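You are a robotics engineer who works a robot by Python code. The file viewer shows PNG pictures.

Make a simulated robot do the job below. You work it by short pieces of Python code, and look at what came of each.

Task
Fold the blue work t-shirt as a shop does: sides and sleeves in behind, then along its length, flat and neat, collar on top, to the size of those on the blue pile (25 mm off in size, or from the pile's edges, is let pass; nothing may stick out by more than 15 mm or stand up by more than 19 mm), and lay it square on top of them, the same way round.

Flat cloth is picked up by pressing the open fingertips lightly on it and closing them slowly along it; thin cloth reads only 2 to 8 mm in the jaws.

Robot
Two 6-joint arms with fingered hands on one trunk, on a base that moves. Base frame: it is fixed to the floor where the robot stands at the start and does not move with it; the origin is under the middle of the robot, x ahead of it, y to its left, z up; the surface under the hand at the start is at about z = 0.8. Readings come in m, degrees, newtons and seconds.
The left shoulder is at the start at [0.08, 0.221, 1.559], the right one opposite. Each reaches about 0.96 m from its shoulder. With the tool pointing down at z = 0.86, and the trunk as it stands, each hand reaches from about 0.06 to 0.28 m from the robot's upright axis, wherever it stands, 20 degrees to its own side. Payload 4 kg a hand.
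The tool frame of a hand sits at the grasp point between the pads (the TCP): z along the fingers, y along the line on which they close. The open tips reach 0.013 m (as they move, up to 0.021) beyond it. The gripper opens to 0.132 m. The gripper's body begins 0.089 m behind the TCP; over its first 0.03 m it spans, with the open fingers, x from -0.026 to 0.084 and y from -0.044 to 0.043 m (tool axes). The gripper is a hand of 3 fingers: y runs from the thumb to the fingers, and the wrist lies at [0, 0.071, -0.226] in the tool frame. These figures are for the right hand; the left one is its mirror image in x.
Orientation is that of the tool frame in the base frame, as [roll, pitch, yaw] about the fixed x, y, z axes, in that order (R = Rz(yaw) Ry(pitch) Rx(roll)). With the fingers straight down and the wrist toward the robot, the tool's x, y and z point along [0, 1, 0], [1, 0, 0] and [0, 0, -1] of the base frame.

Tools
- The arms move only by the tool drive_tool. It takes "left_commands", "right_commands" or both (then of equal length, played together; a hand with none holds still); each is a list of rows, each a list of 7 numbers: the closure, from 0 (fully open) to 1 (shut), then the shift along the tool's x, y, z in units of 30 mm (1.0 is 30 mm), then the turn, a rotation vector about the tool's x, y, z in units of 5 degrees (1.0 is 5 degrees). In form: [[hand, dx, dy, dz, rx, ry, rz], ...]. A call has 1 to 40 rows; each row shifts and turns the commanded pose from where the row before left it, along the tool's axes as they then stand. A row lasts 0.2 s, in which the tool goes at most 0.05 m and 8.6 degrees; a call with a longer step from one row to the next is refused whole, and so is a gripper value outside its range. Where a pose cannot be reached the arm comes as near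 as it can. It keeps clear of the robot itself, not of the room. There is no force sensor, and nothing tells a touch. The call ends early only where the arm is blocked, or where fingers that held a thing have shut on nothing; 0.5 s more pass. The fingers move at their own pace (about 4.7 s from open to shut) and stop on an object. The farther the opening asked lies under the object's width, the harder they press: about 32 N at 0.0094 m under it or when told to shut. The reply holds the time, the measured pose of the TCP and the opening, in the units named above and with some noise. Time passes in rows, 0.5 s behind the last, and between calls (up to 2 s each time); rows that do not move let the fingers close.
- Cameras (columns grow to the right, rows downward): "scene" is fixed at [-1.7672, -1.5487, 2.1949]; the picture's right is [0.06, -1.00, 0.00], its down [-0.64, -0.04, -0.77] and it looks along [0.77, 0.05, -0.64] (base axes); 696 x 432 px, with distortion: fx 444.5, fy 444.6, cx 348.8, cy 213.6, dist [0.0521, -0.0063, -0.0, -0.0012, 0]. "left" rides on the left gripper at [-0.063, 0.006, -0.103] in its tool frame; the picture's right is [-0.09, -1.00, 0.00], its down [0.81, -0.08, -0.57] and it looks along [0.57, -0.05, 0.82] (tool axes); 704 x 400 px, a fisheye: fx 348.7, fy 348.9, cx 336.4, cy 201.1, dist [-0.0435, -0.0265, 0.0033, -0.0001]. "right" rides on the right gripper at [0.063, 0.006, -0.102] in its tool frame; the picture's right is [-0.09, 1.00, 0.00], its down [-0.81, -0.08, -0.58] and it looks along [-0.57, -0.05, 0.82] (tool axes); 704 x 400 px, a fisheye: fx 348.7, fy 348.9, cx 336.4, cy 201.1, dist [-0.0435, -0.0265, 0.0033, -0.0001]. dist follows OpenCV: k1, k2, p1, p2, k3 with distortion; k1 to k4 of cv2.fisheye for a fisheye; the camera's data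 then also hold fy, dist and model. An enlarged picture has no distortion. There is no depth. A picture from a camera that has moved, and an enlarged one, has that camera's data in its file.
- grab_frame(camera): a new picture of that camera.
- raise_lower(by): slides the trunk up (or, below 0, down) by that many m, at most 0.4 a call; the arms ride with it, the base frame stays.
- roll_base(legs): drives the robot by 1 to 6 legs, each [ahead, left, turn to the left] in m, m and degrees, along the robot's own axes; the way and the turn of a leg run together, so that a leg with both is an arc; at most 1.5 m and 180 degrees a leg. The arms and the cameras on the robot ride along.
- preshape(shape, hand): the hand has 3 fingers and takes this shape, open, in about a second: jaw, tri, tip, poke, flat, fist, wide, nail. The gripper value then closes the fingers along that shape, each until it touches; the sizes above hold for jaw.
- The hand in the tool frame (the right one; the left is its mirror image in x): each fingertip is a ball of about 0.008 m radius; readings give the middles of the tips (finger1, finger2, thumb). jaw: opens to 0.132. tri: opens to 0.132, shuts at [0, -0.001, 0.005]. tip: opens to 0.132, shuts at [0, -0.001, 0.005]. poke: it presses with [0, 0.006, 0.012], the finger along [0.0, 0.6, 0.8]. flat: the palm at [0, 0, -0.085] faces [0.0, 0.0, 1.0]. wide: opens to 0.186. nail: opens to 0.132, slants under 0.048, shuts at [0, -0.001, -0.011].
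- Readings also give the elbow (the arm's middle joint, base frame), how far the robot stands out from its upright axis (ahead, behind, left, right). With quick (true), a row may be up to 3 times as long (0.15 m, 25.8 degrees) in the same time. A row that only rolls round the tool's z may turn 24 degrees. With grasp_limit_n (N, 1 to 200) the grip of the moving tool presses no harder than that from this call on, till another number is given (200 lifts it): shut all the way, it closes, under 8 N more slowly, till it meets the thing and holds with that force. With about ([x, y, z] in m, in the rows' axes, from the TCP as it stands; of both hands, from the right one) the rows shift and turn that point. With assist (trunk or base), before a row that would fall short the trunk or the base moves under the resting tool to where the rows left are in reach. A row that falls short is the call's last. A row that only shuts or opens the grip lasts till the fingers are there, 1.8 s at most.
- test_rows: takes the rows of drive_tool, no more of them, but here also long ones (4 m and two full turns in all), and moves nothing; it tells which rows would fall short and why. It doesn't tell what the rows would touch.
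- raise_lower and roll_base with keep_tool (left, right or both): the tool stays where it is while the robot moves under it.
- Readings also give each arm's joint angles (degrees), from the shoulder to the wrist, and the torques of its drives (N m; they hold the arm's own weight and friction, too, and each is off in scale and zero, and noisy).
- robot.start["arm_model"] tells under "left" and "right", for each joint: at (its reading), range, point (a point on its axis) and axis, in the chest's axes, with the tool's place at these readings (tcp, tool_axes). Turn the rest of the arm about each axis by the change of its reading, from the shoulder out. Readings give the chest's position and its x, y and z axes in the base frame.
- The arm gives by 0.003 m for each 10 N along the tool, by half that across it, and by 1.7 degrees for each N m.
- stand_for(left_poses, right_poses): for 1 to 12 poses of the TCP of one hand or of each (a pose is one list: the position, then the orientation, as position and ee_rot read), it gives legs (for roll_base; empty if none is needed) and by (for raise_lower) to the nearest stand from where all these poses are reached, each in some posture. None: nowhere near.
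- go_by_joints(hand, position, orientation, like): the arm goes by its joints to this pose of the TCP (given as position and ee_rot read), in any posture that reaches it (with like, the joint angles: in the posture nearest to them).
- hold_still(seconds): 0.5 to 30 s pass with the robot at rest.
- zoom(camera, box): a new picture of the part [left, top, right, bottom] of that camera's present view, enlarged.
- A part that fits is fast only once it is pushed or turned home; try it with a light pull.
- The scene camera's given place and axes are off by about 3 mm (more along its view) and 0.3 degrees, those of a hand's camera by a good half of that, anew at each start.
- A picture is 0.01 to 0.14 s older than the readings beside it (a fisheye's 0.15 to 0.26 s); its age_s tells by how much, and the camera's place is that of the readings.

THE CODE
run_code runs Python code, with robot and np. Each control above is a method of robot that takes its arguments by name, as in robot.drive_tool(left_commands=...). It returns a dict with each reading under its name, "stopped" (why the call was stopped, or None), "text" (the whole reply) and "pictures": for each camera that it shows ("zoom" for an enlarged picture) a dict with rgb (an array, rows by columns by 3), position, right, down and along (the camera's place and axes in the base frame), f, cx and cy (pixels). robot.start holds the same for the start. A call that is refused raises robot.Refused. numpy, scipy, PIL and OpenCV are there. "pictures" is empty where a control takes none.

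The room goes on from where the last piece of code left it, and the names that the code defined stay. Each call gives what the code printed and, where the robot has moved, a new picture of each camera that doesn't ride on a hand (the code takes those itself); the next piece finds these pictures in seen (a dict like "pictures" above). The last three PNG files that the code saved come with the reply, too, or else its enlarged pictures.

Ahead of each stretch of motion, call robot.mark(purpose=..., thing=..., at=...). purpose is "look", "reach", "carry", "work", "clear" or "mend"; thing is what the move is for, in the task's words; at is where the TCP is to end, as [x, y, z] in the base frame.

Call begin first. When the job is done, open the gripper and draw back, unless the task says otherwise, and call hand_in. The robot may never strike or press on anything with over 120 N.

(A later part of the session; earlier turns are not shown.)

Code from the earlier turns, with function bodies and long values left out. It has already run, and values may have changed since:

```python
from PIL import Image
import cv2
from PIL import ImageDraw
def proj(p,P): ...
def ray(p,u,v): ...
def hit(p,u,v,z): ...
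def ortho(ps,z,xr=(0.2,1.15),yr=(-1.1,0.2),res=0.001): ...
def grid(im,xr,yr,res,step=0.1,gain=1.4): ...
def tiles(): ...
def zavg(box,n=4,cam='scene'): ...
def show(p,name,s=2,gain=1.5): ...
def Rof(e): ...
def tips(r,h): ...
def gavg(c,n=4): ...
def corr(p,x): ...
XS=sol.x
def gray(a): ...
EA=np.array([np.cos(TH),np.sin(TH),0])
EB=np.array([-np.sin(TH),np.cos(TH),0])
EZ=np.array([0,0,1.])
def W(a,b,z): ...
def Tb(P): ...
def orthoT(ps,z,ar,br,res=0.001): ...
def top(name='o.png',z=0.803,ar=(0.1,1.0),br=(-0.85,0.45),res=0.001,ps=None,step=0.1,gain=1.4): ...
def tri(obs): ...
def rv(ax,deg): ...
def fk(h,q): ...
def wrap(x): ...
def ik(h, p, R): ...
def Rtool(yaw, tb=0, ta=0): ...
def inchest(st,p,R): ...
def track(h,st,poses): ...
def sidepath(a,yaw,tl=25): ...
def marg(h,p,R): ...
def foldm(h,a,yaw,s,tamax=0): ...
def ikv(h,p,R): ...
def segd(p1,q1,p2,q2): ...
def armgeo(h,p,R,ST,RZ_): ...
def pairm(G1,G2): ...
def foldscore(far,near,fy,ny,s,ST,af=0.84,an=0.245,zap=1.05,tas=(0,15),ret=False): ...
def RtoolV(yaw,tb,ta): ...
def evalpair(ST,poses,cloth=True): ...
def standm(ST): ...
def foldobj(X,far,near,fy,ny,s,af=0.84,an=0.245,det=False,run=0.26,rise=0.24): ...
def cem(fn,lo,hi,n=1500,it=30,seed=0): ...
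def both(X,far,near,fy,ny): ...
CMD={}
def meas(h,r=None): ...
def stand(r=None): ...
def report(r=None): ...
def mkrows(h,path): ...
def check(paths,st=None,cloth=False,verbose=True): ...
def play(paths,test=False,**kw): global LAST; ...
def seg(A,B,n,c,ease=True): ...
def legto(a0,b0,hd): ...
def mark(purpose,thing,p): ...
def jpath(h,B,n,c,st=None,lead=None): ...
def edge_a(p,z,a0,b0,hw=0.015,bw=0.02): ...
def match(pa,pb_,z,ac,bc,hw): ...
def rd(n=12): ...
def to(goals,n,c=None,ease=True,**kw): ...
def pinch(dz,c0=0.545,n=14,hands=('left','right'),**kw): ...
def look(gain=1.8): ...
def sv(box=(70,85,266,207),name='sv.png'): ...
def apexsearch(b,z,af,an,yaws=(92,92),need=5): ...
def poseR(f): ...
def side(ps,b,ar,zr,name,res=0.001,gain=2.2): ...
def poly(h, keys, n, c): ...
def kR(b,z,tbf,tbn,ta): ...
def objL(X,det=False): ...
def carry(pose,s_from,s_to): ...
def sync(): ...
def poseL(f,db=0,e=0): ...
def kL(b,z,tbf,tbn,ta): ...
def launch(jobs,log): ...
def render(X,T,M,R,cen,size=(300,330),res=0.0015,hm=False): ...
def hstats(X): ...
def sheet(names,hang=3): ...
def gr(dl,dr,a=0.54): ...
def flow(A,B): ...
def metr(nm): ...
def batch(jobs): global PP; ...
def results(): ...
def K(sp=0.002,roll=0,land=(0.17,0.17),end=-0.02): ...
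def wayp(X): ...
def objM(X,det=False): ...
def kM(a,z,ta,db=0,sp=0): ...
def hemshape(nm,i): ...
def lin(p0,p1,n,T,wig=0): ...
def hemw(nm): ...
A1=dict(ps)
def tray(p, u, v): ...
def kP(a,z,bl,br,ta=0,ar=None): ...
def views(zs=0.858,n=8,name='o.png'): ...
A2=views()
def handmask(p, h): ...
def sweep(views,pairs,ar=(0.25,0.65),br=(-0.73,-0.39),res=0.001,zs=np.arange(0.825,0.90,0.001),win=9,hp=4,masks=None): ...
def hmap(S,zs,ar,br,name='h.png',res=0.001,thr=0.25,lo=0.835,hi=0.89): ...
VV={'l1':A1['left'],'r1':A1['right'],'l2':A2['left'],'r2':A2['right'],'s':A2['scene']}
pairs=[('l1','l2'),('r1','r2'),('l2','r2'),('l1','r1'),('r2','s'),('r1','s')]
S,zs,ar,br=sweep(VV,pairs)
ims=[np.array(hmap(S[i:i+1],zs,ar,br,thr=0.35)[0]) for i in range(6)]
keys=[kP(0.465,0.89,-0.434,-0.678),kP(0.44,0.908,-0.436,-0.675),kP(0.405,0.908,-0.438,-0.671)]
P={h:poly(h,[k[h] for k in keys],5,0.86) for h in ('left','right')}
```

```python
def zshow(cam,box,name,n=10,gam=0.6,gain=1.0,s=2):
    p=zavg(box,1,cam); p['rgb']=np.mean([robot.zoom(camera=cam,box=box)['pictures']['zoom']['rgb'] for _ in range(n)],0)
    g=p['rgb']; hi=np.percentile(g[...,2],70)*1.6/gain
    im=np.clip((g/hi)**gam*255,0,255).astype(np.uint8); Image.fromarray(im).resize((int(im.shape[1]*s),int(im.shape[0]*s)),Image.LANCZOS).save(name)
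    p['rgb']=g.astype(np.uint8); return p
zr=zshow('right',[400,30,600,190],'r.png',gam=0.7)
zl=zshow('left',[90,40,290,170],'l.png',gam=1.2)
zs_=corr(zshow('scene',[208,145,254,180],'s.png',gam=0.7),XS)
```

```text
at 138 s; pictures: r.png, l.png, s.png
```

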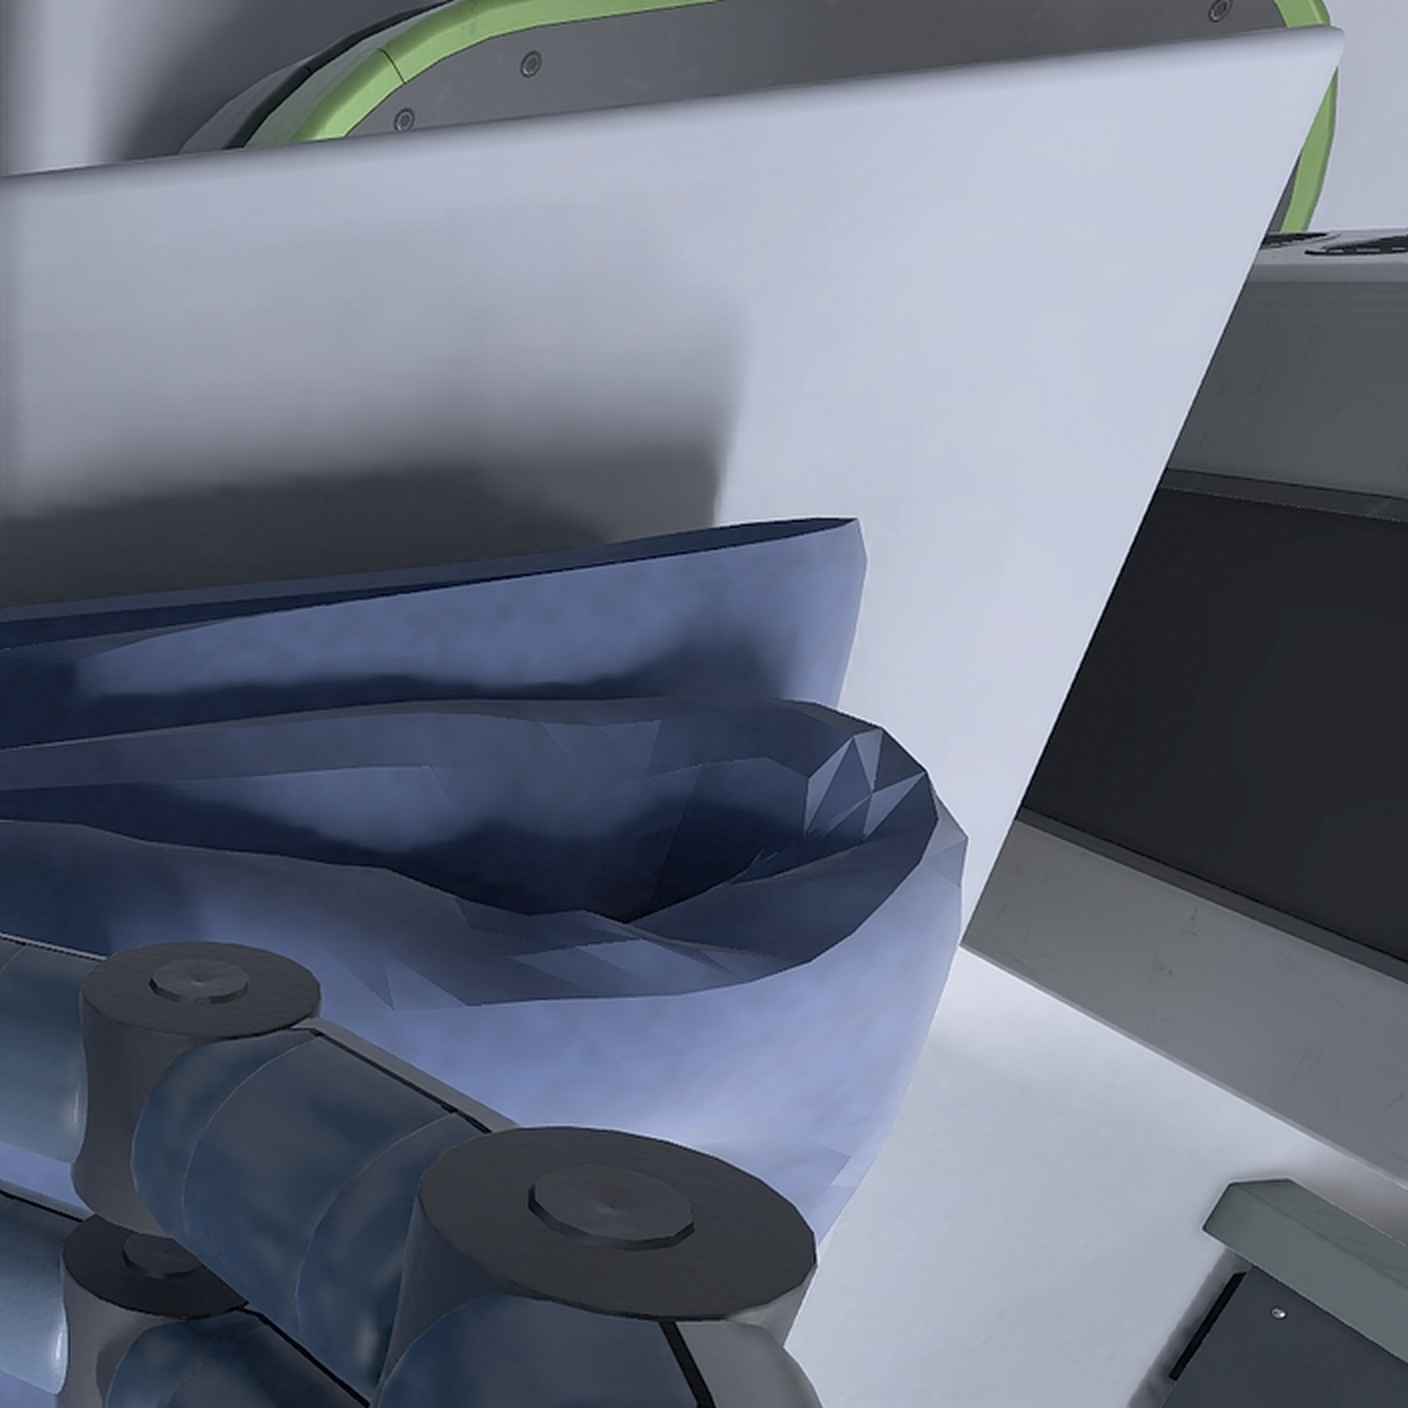

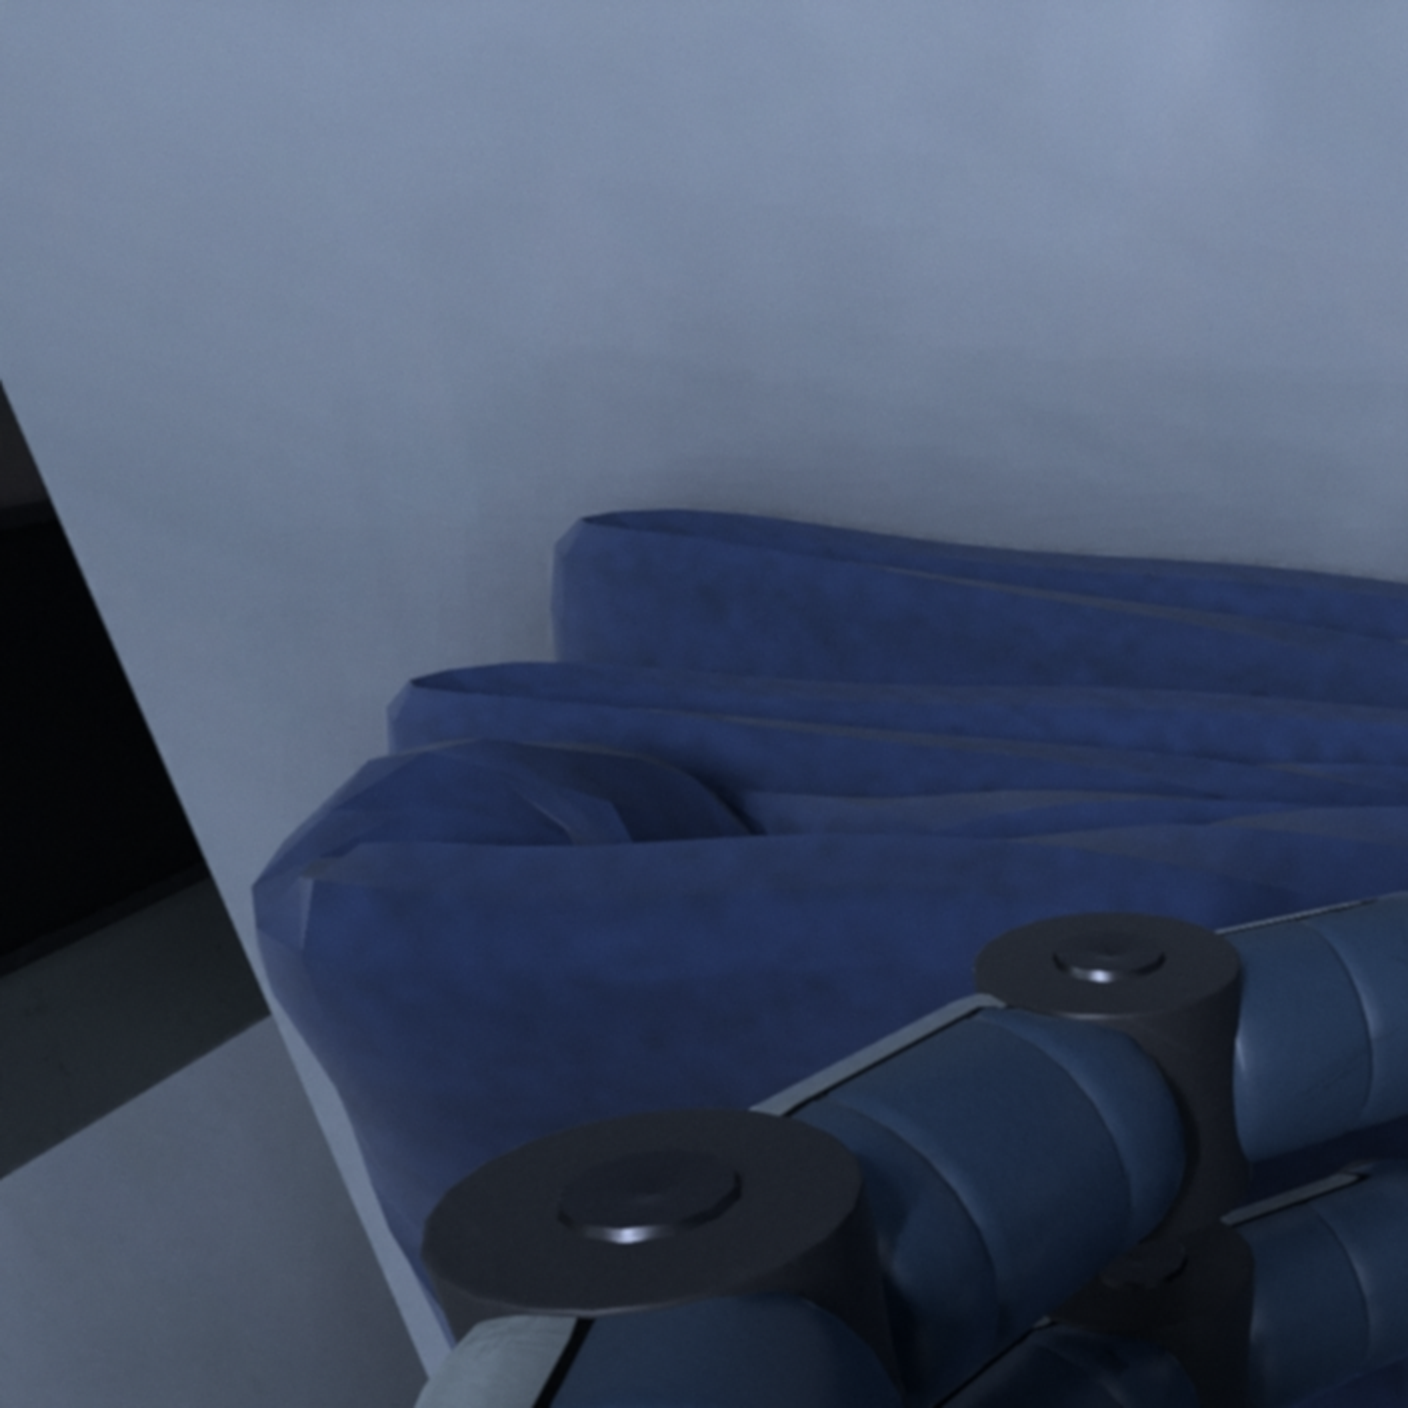

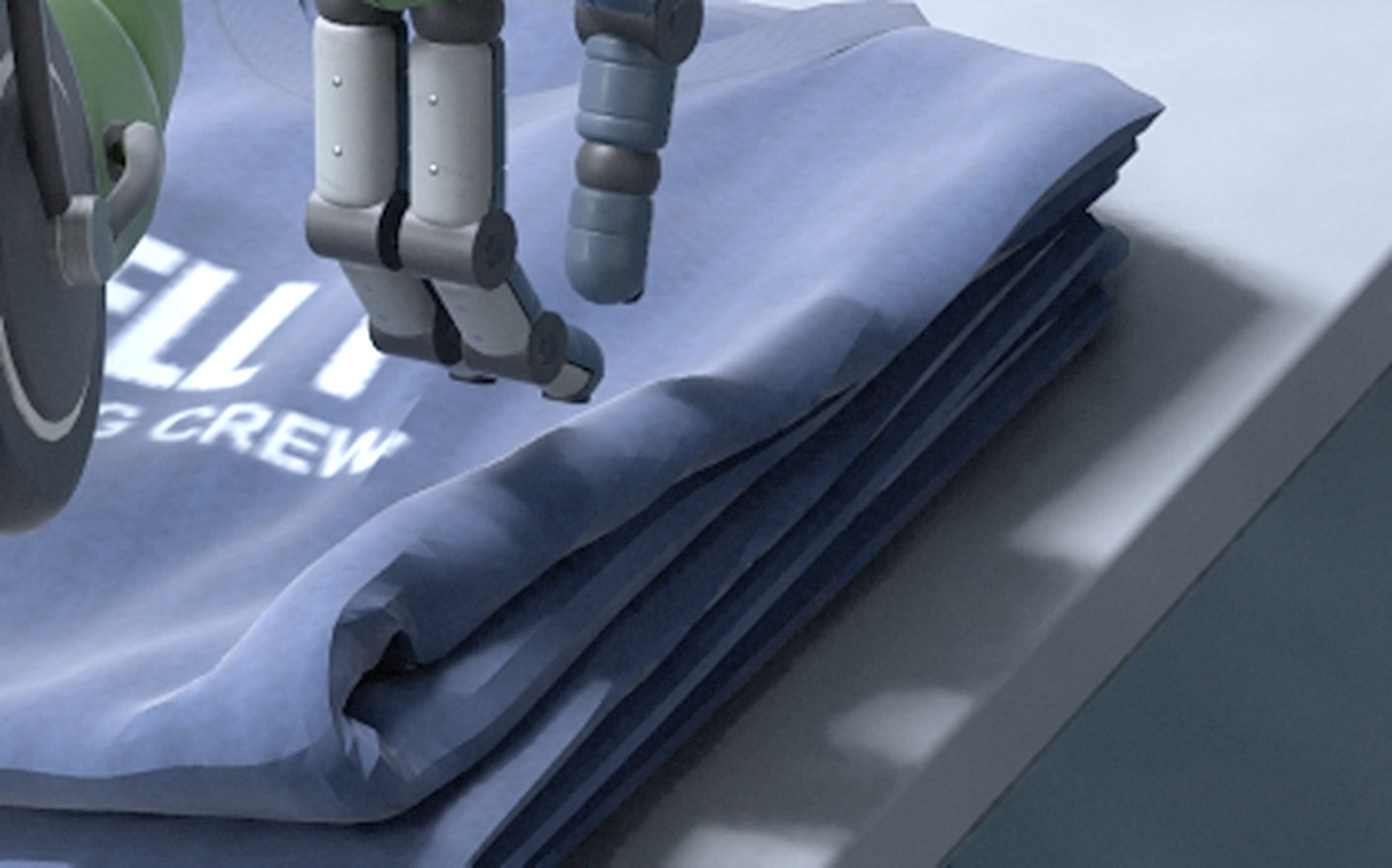

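```python
mark('work','blue work t-shirt',(0.303,-0.441,0.858))
keys=[kP(0.34,0.914,-0.445,-0.665),kP(0.314,0.903,-0.447,-0.663),kP(0.311,0.885,-0.446,-0.666),kP(0.303,0.859,-0.441,-0.679)]
P={h:poly(h,[k[h] for k in keys],11,0.86) for h in ('left','right')}
m,G=check(P); r=play(P)
B3=views()
```

```text
margin [15. 16. 17. 19. 21. 24. 26. 28. 29. 30. 30.]
left jm [15. 16. 17. 19. 21. 24. 26. 28. 29. 30. 30.] 
  q_end [ -27.  -23.    0.  101.  -24.  -44. -142.]
right jm [20. 21. 23. 25. 27. 30. 33. 34. 34. 34. 34.] 
  q_end [ -28.  -23.    0.  101.  -26.  -45. -138.]
t 140.6 stopped None stand [-0.041 -0.566  1.     1.55 ]
left [ 0.3041 -0.4412  0.8607] err mm [ 1.1 -0.2  1.7] deg [-0.1 -0.3  0. ] open 0.0197 tipz [0.855  0.8556 0.8565] q [-26.4, -22.2, 0.0, 101.2, -23.4, -43.9, -142.7] tq [-0.28, -1.69, -0.8, 3.17, -0.51, -0.18, -0.21]
right [ 0.3043 -0.6776  0.861 ] err mm [1.3 1.4 2. ] deg [ 0.2 -0.   0. ] open 0.0163 tipz [0.857  0.8566 0.8593] q [-28.4, -22.2, 0.0, 101.3, -25.9, -45.7, -137.8] tq [0.38, -2.31, 0.55, 3.78, -0.3, -0.37, -0.17]
at 141 s; pictures: scene, o.png, hands.png, sv.png
```

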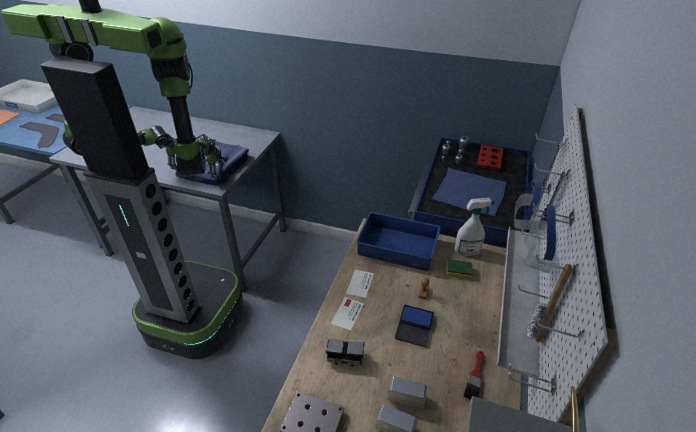

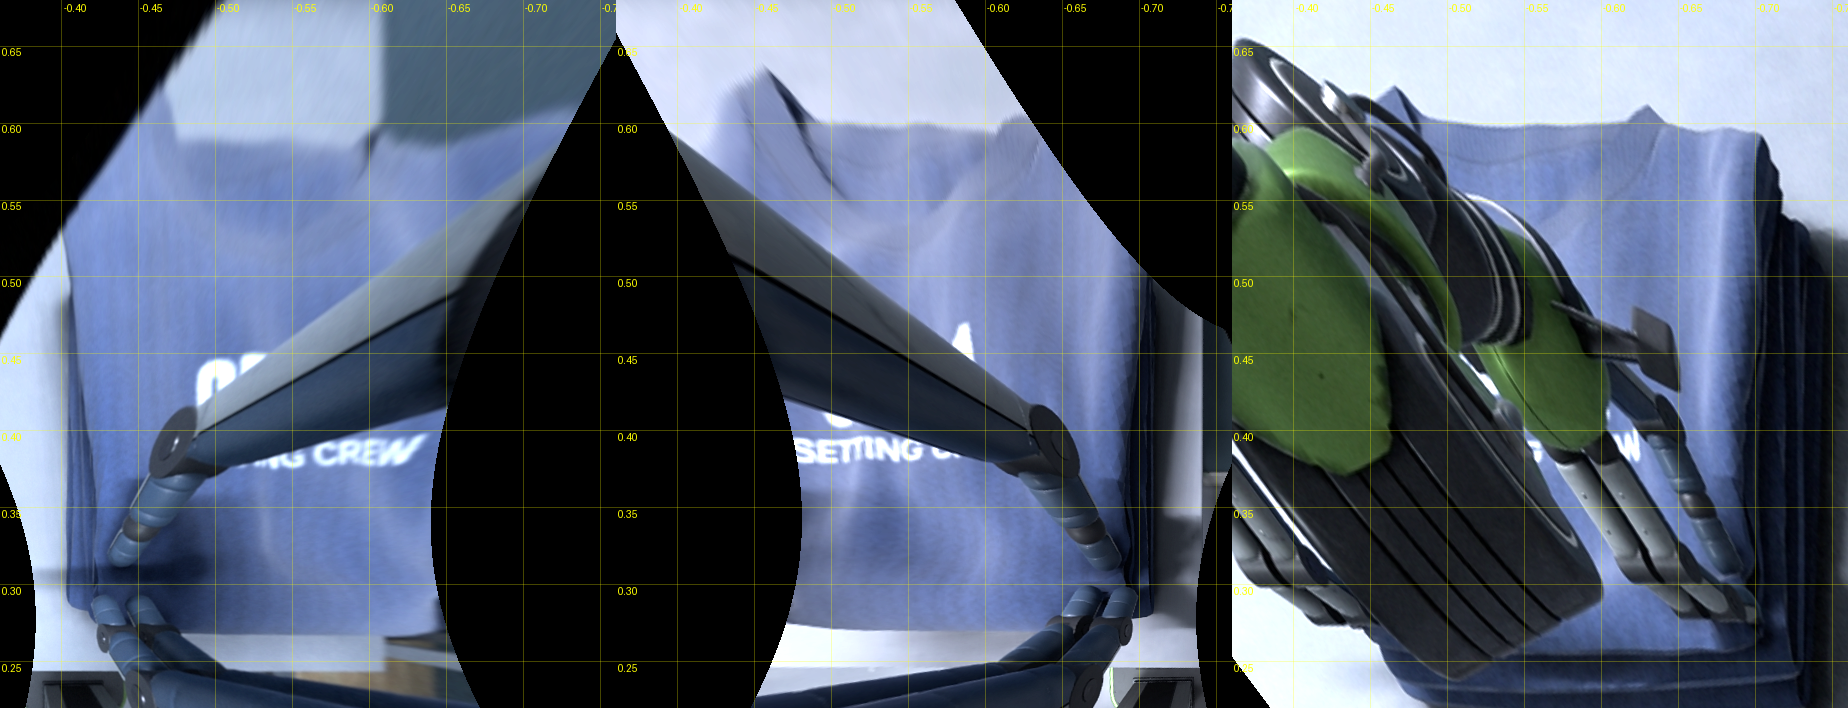

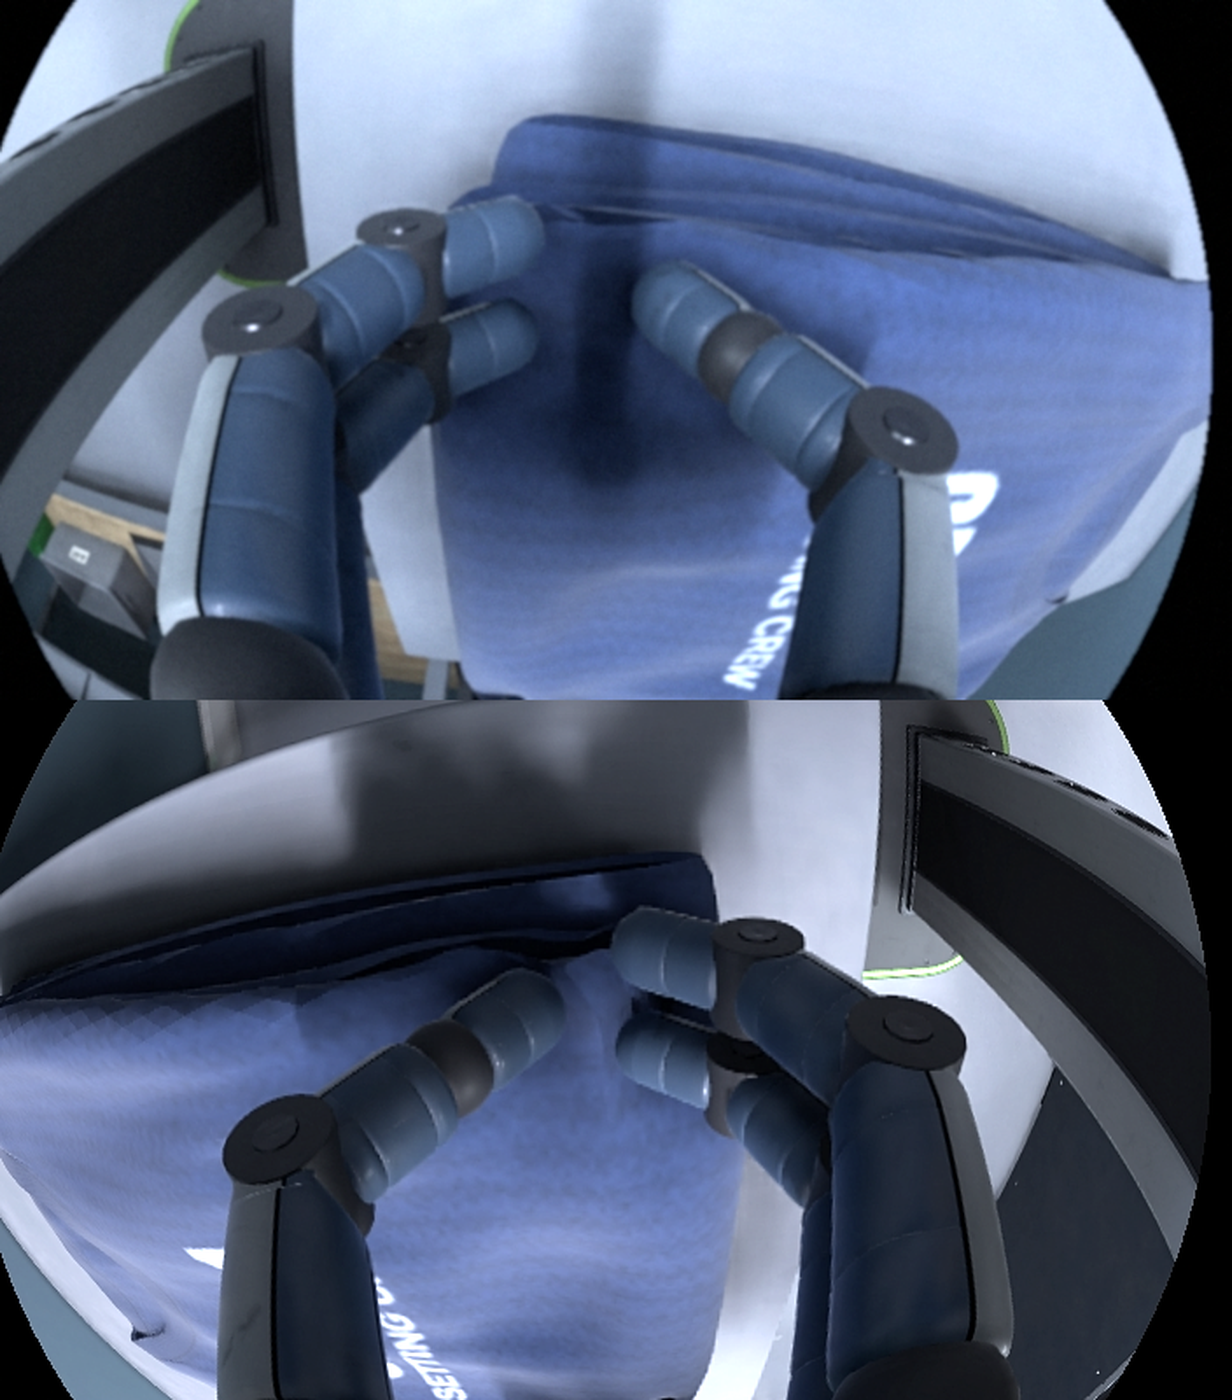

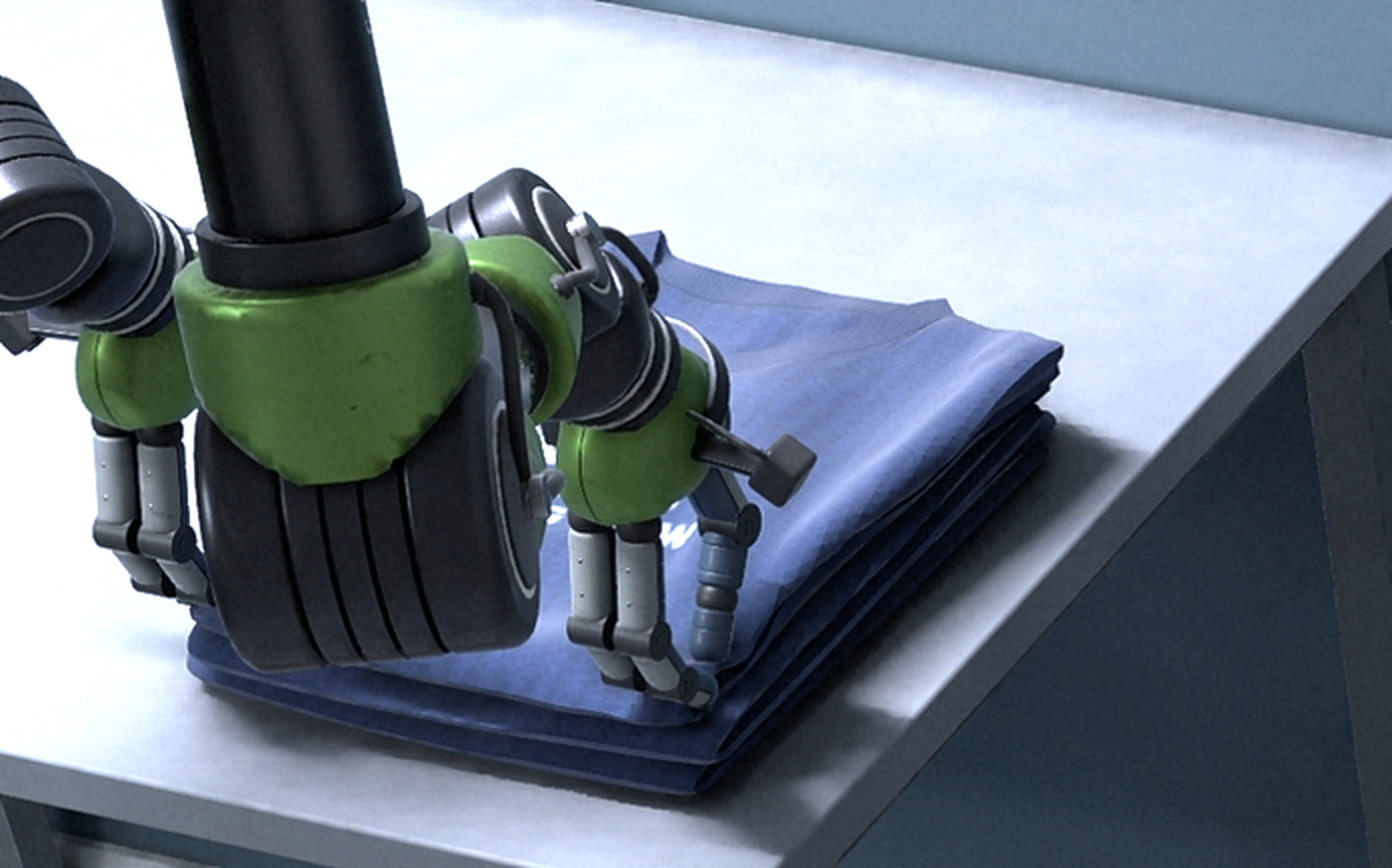

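```python
k=kP(0.303,0.8565,-0.441,-0.679)
r=play({h:seg(CMD[h],k[h],2,0.86)+[(k[h][0],k[h][1],0.86)]*5 for h in k})
mark('clear','blue work t-shirt',(0.335,-0.441,0.925))
keys=[kP(0.302,0.875,-0.441,-0.68),kP(0.303,0.90,-0.441,-0.68),kP(0.335,0.925,-0.438,-0.682)]
P={h:poly(h,[k[h] for k in keys],8,0.86) for h in ('left','right')}
r=play(P)
B4=views()
```

```text
t 142.9 stopped None stand [-0.041 -0.566  1.     1.55 ]
left [ 0.3045 -0.4417  0.86  ] err mm [ 1.5 -0.7  3.5] deg [-0.2 -0.4  0. ] open 0.0194 tipz [0.8542 0.855  0.8562] q [-26.5, -22.1, 0.0, 101.0, -23.6, -43.7, -142.5] tq [-0.26, -2.04, -0.51, 2.0, -0.38, -0.32, -0.3]
right [ 0.3041 -0.6773  0.8606] err mm [1.1 1.7 4.1] deg [ 0.3 -0.2 -0. ] open 0.0144 tipz [0.8554 0.8562 0.8579] q [-28.5, -22.3, 0.0, 101.2, -26.1, -45.6, -137.5] tq [-0.37, -2.52, 0.21, 2.21, 0.01, -0.43, -0.03]
t 146.0 stopped None stand [-0.041 -0.566  1.     1.55 ]
left [ 0.3354 -0.4375  0.9249] err mm [ 0.4  0.5 -0.1] deg [-0. -0.  0.] open 0.017 tipz [0.9193 0.9188 0.9204] q [-22.6, -20.1, 0.0, 110.7, -17.1, -53.8, -152.9] tq [-0.17, 2.09, -0.64, 6.14, -0.61, 0.58, -0.1]
right [ 0.3357 -0.6806  0.9251] err mm [0.7 1.4 0.1] deg [0.1 0.1 0. ] open 0.019 tipz [0.9209 0.9201 0.9214] q [-24.4, -20.2, 0.0, 110.8, -19.6, -55.1, -148.5] tq [0.78, 1.72, 0.7, 5.71, -0.18, 0.4, -0.12]
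at 146 s; pictures: scene, o.png, hands.png, sv.png
```

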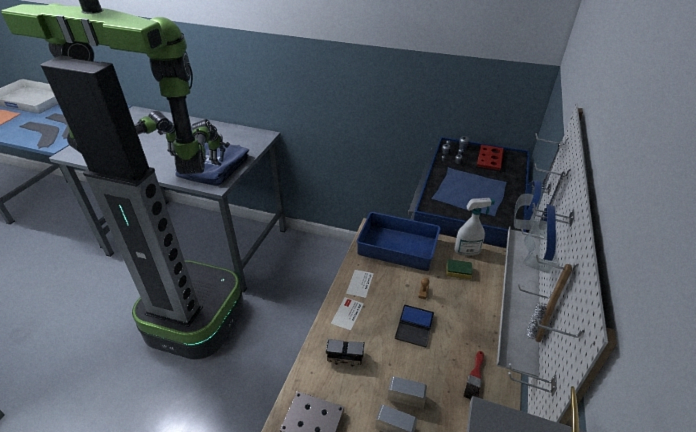

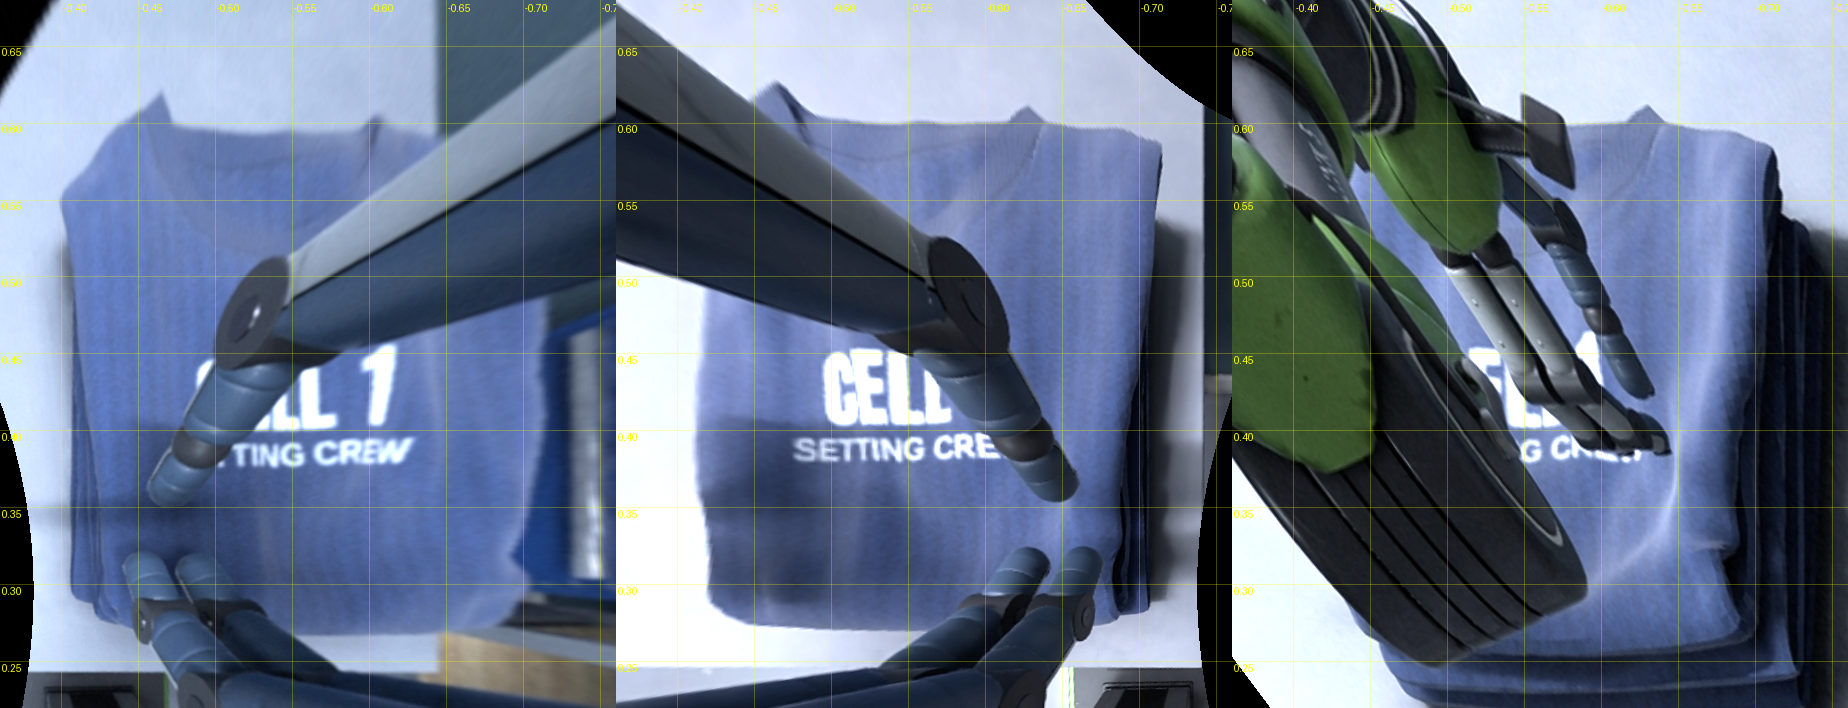

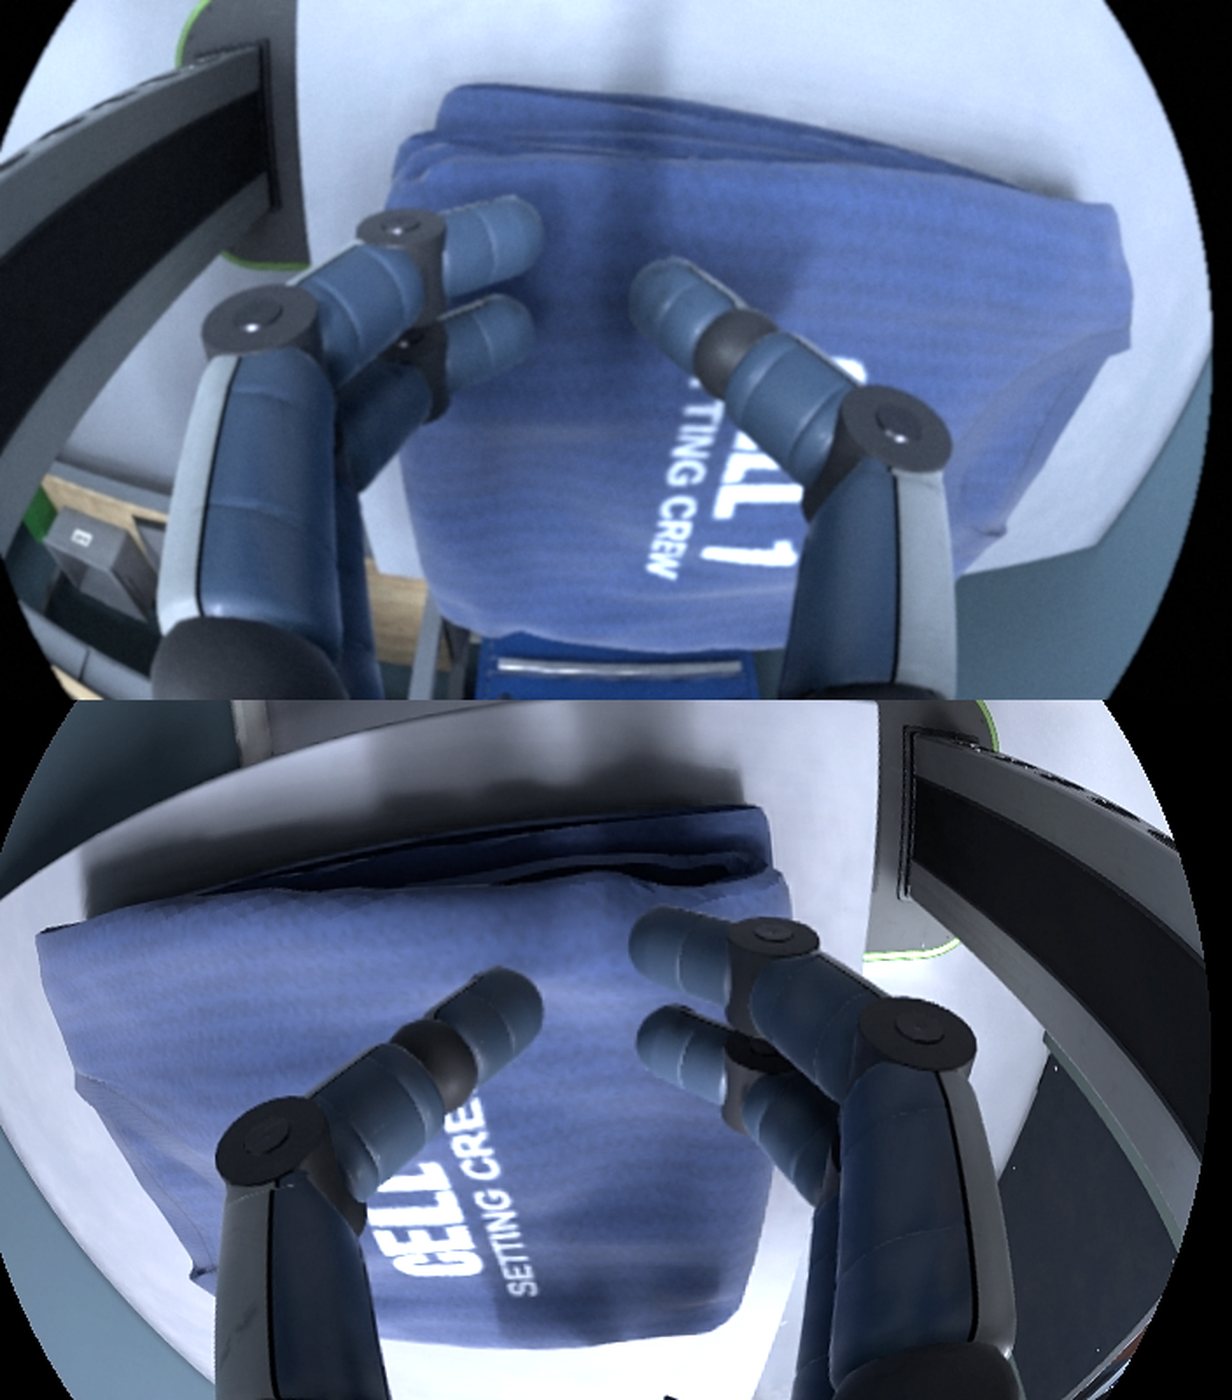

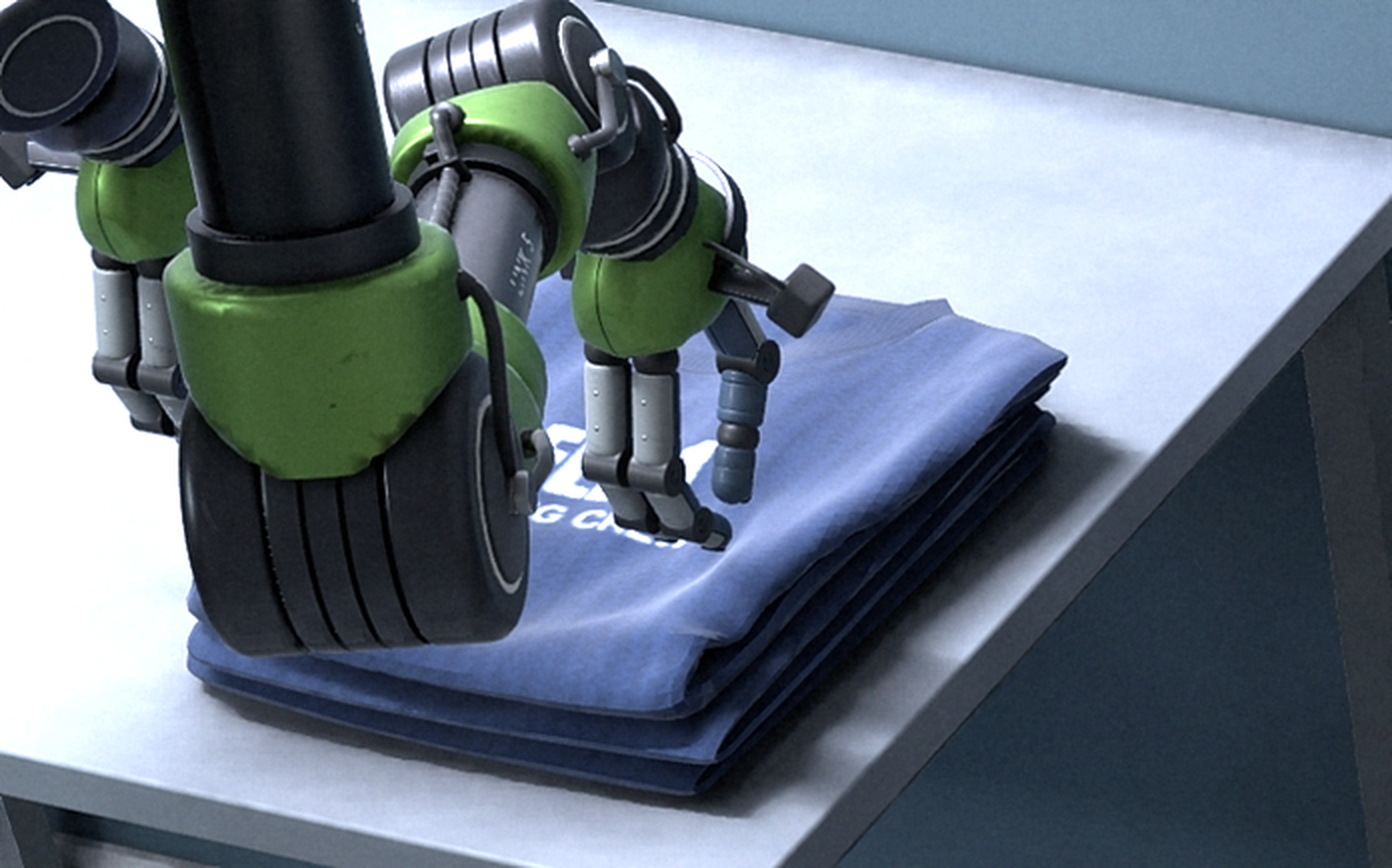

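```python
zr=zshow('right',[0,60,200,240],'r.png',gam=0.8)
zl=zshow('left',[500,70,680,240],'l.png',gam=1.0,gain=1.2)
zs_=corr(zshow('scene',[228,140,256,160],'s.png',gam=0.7),XS)
for k in ('left','right'): print(k,Tb(B4[k]['position']))
```

```text
left [ 0.32870075 -0.37509233  1.0276    ]
right [ 0.32984486 -0.74379539  1.0267    ]
at 146 s; pictures: r.png, l.png, s.png
```

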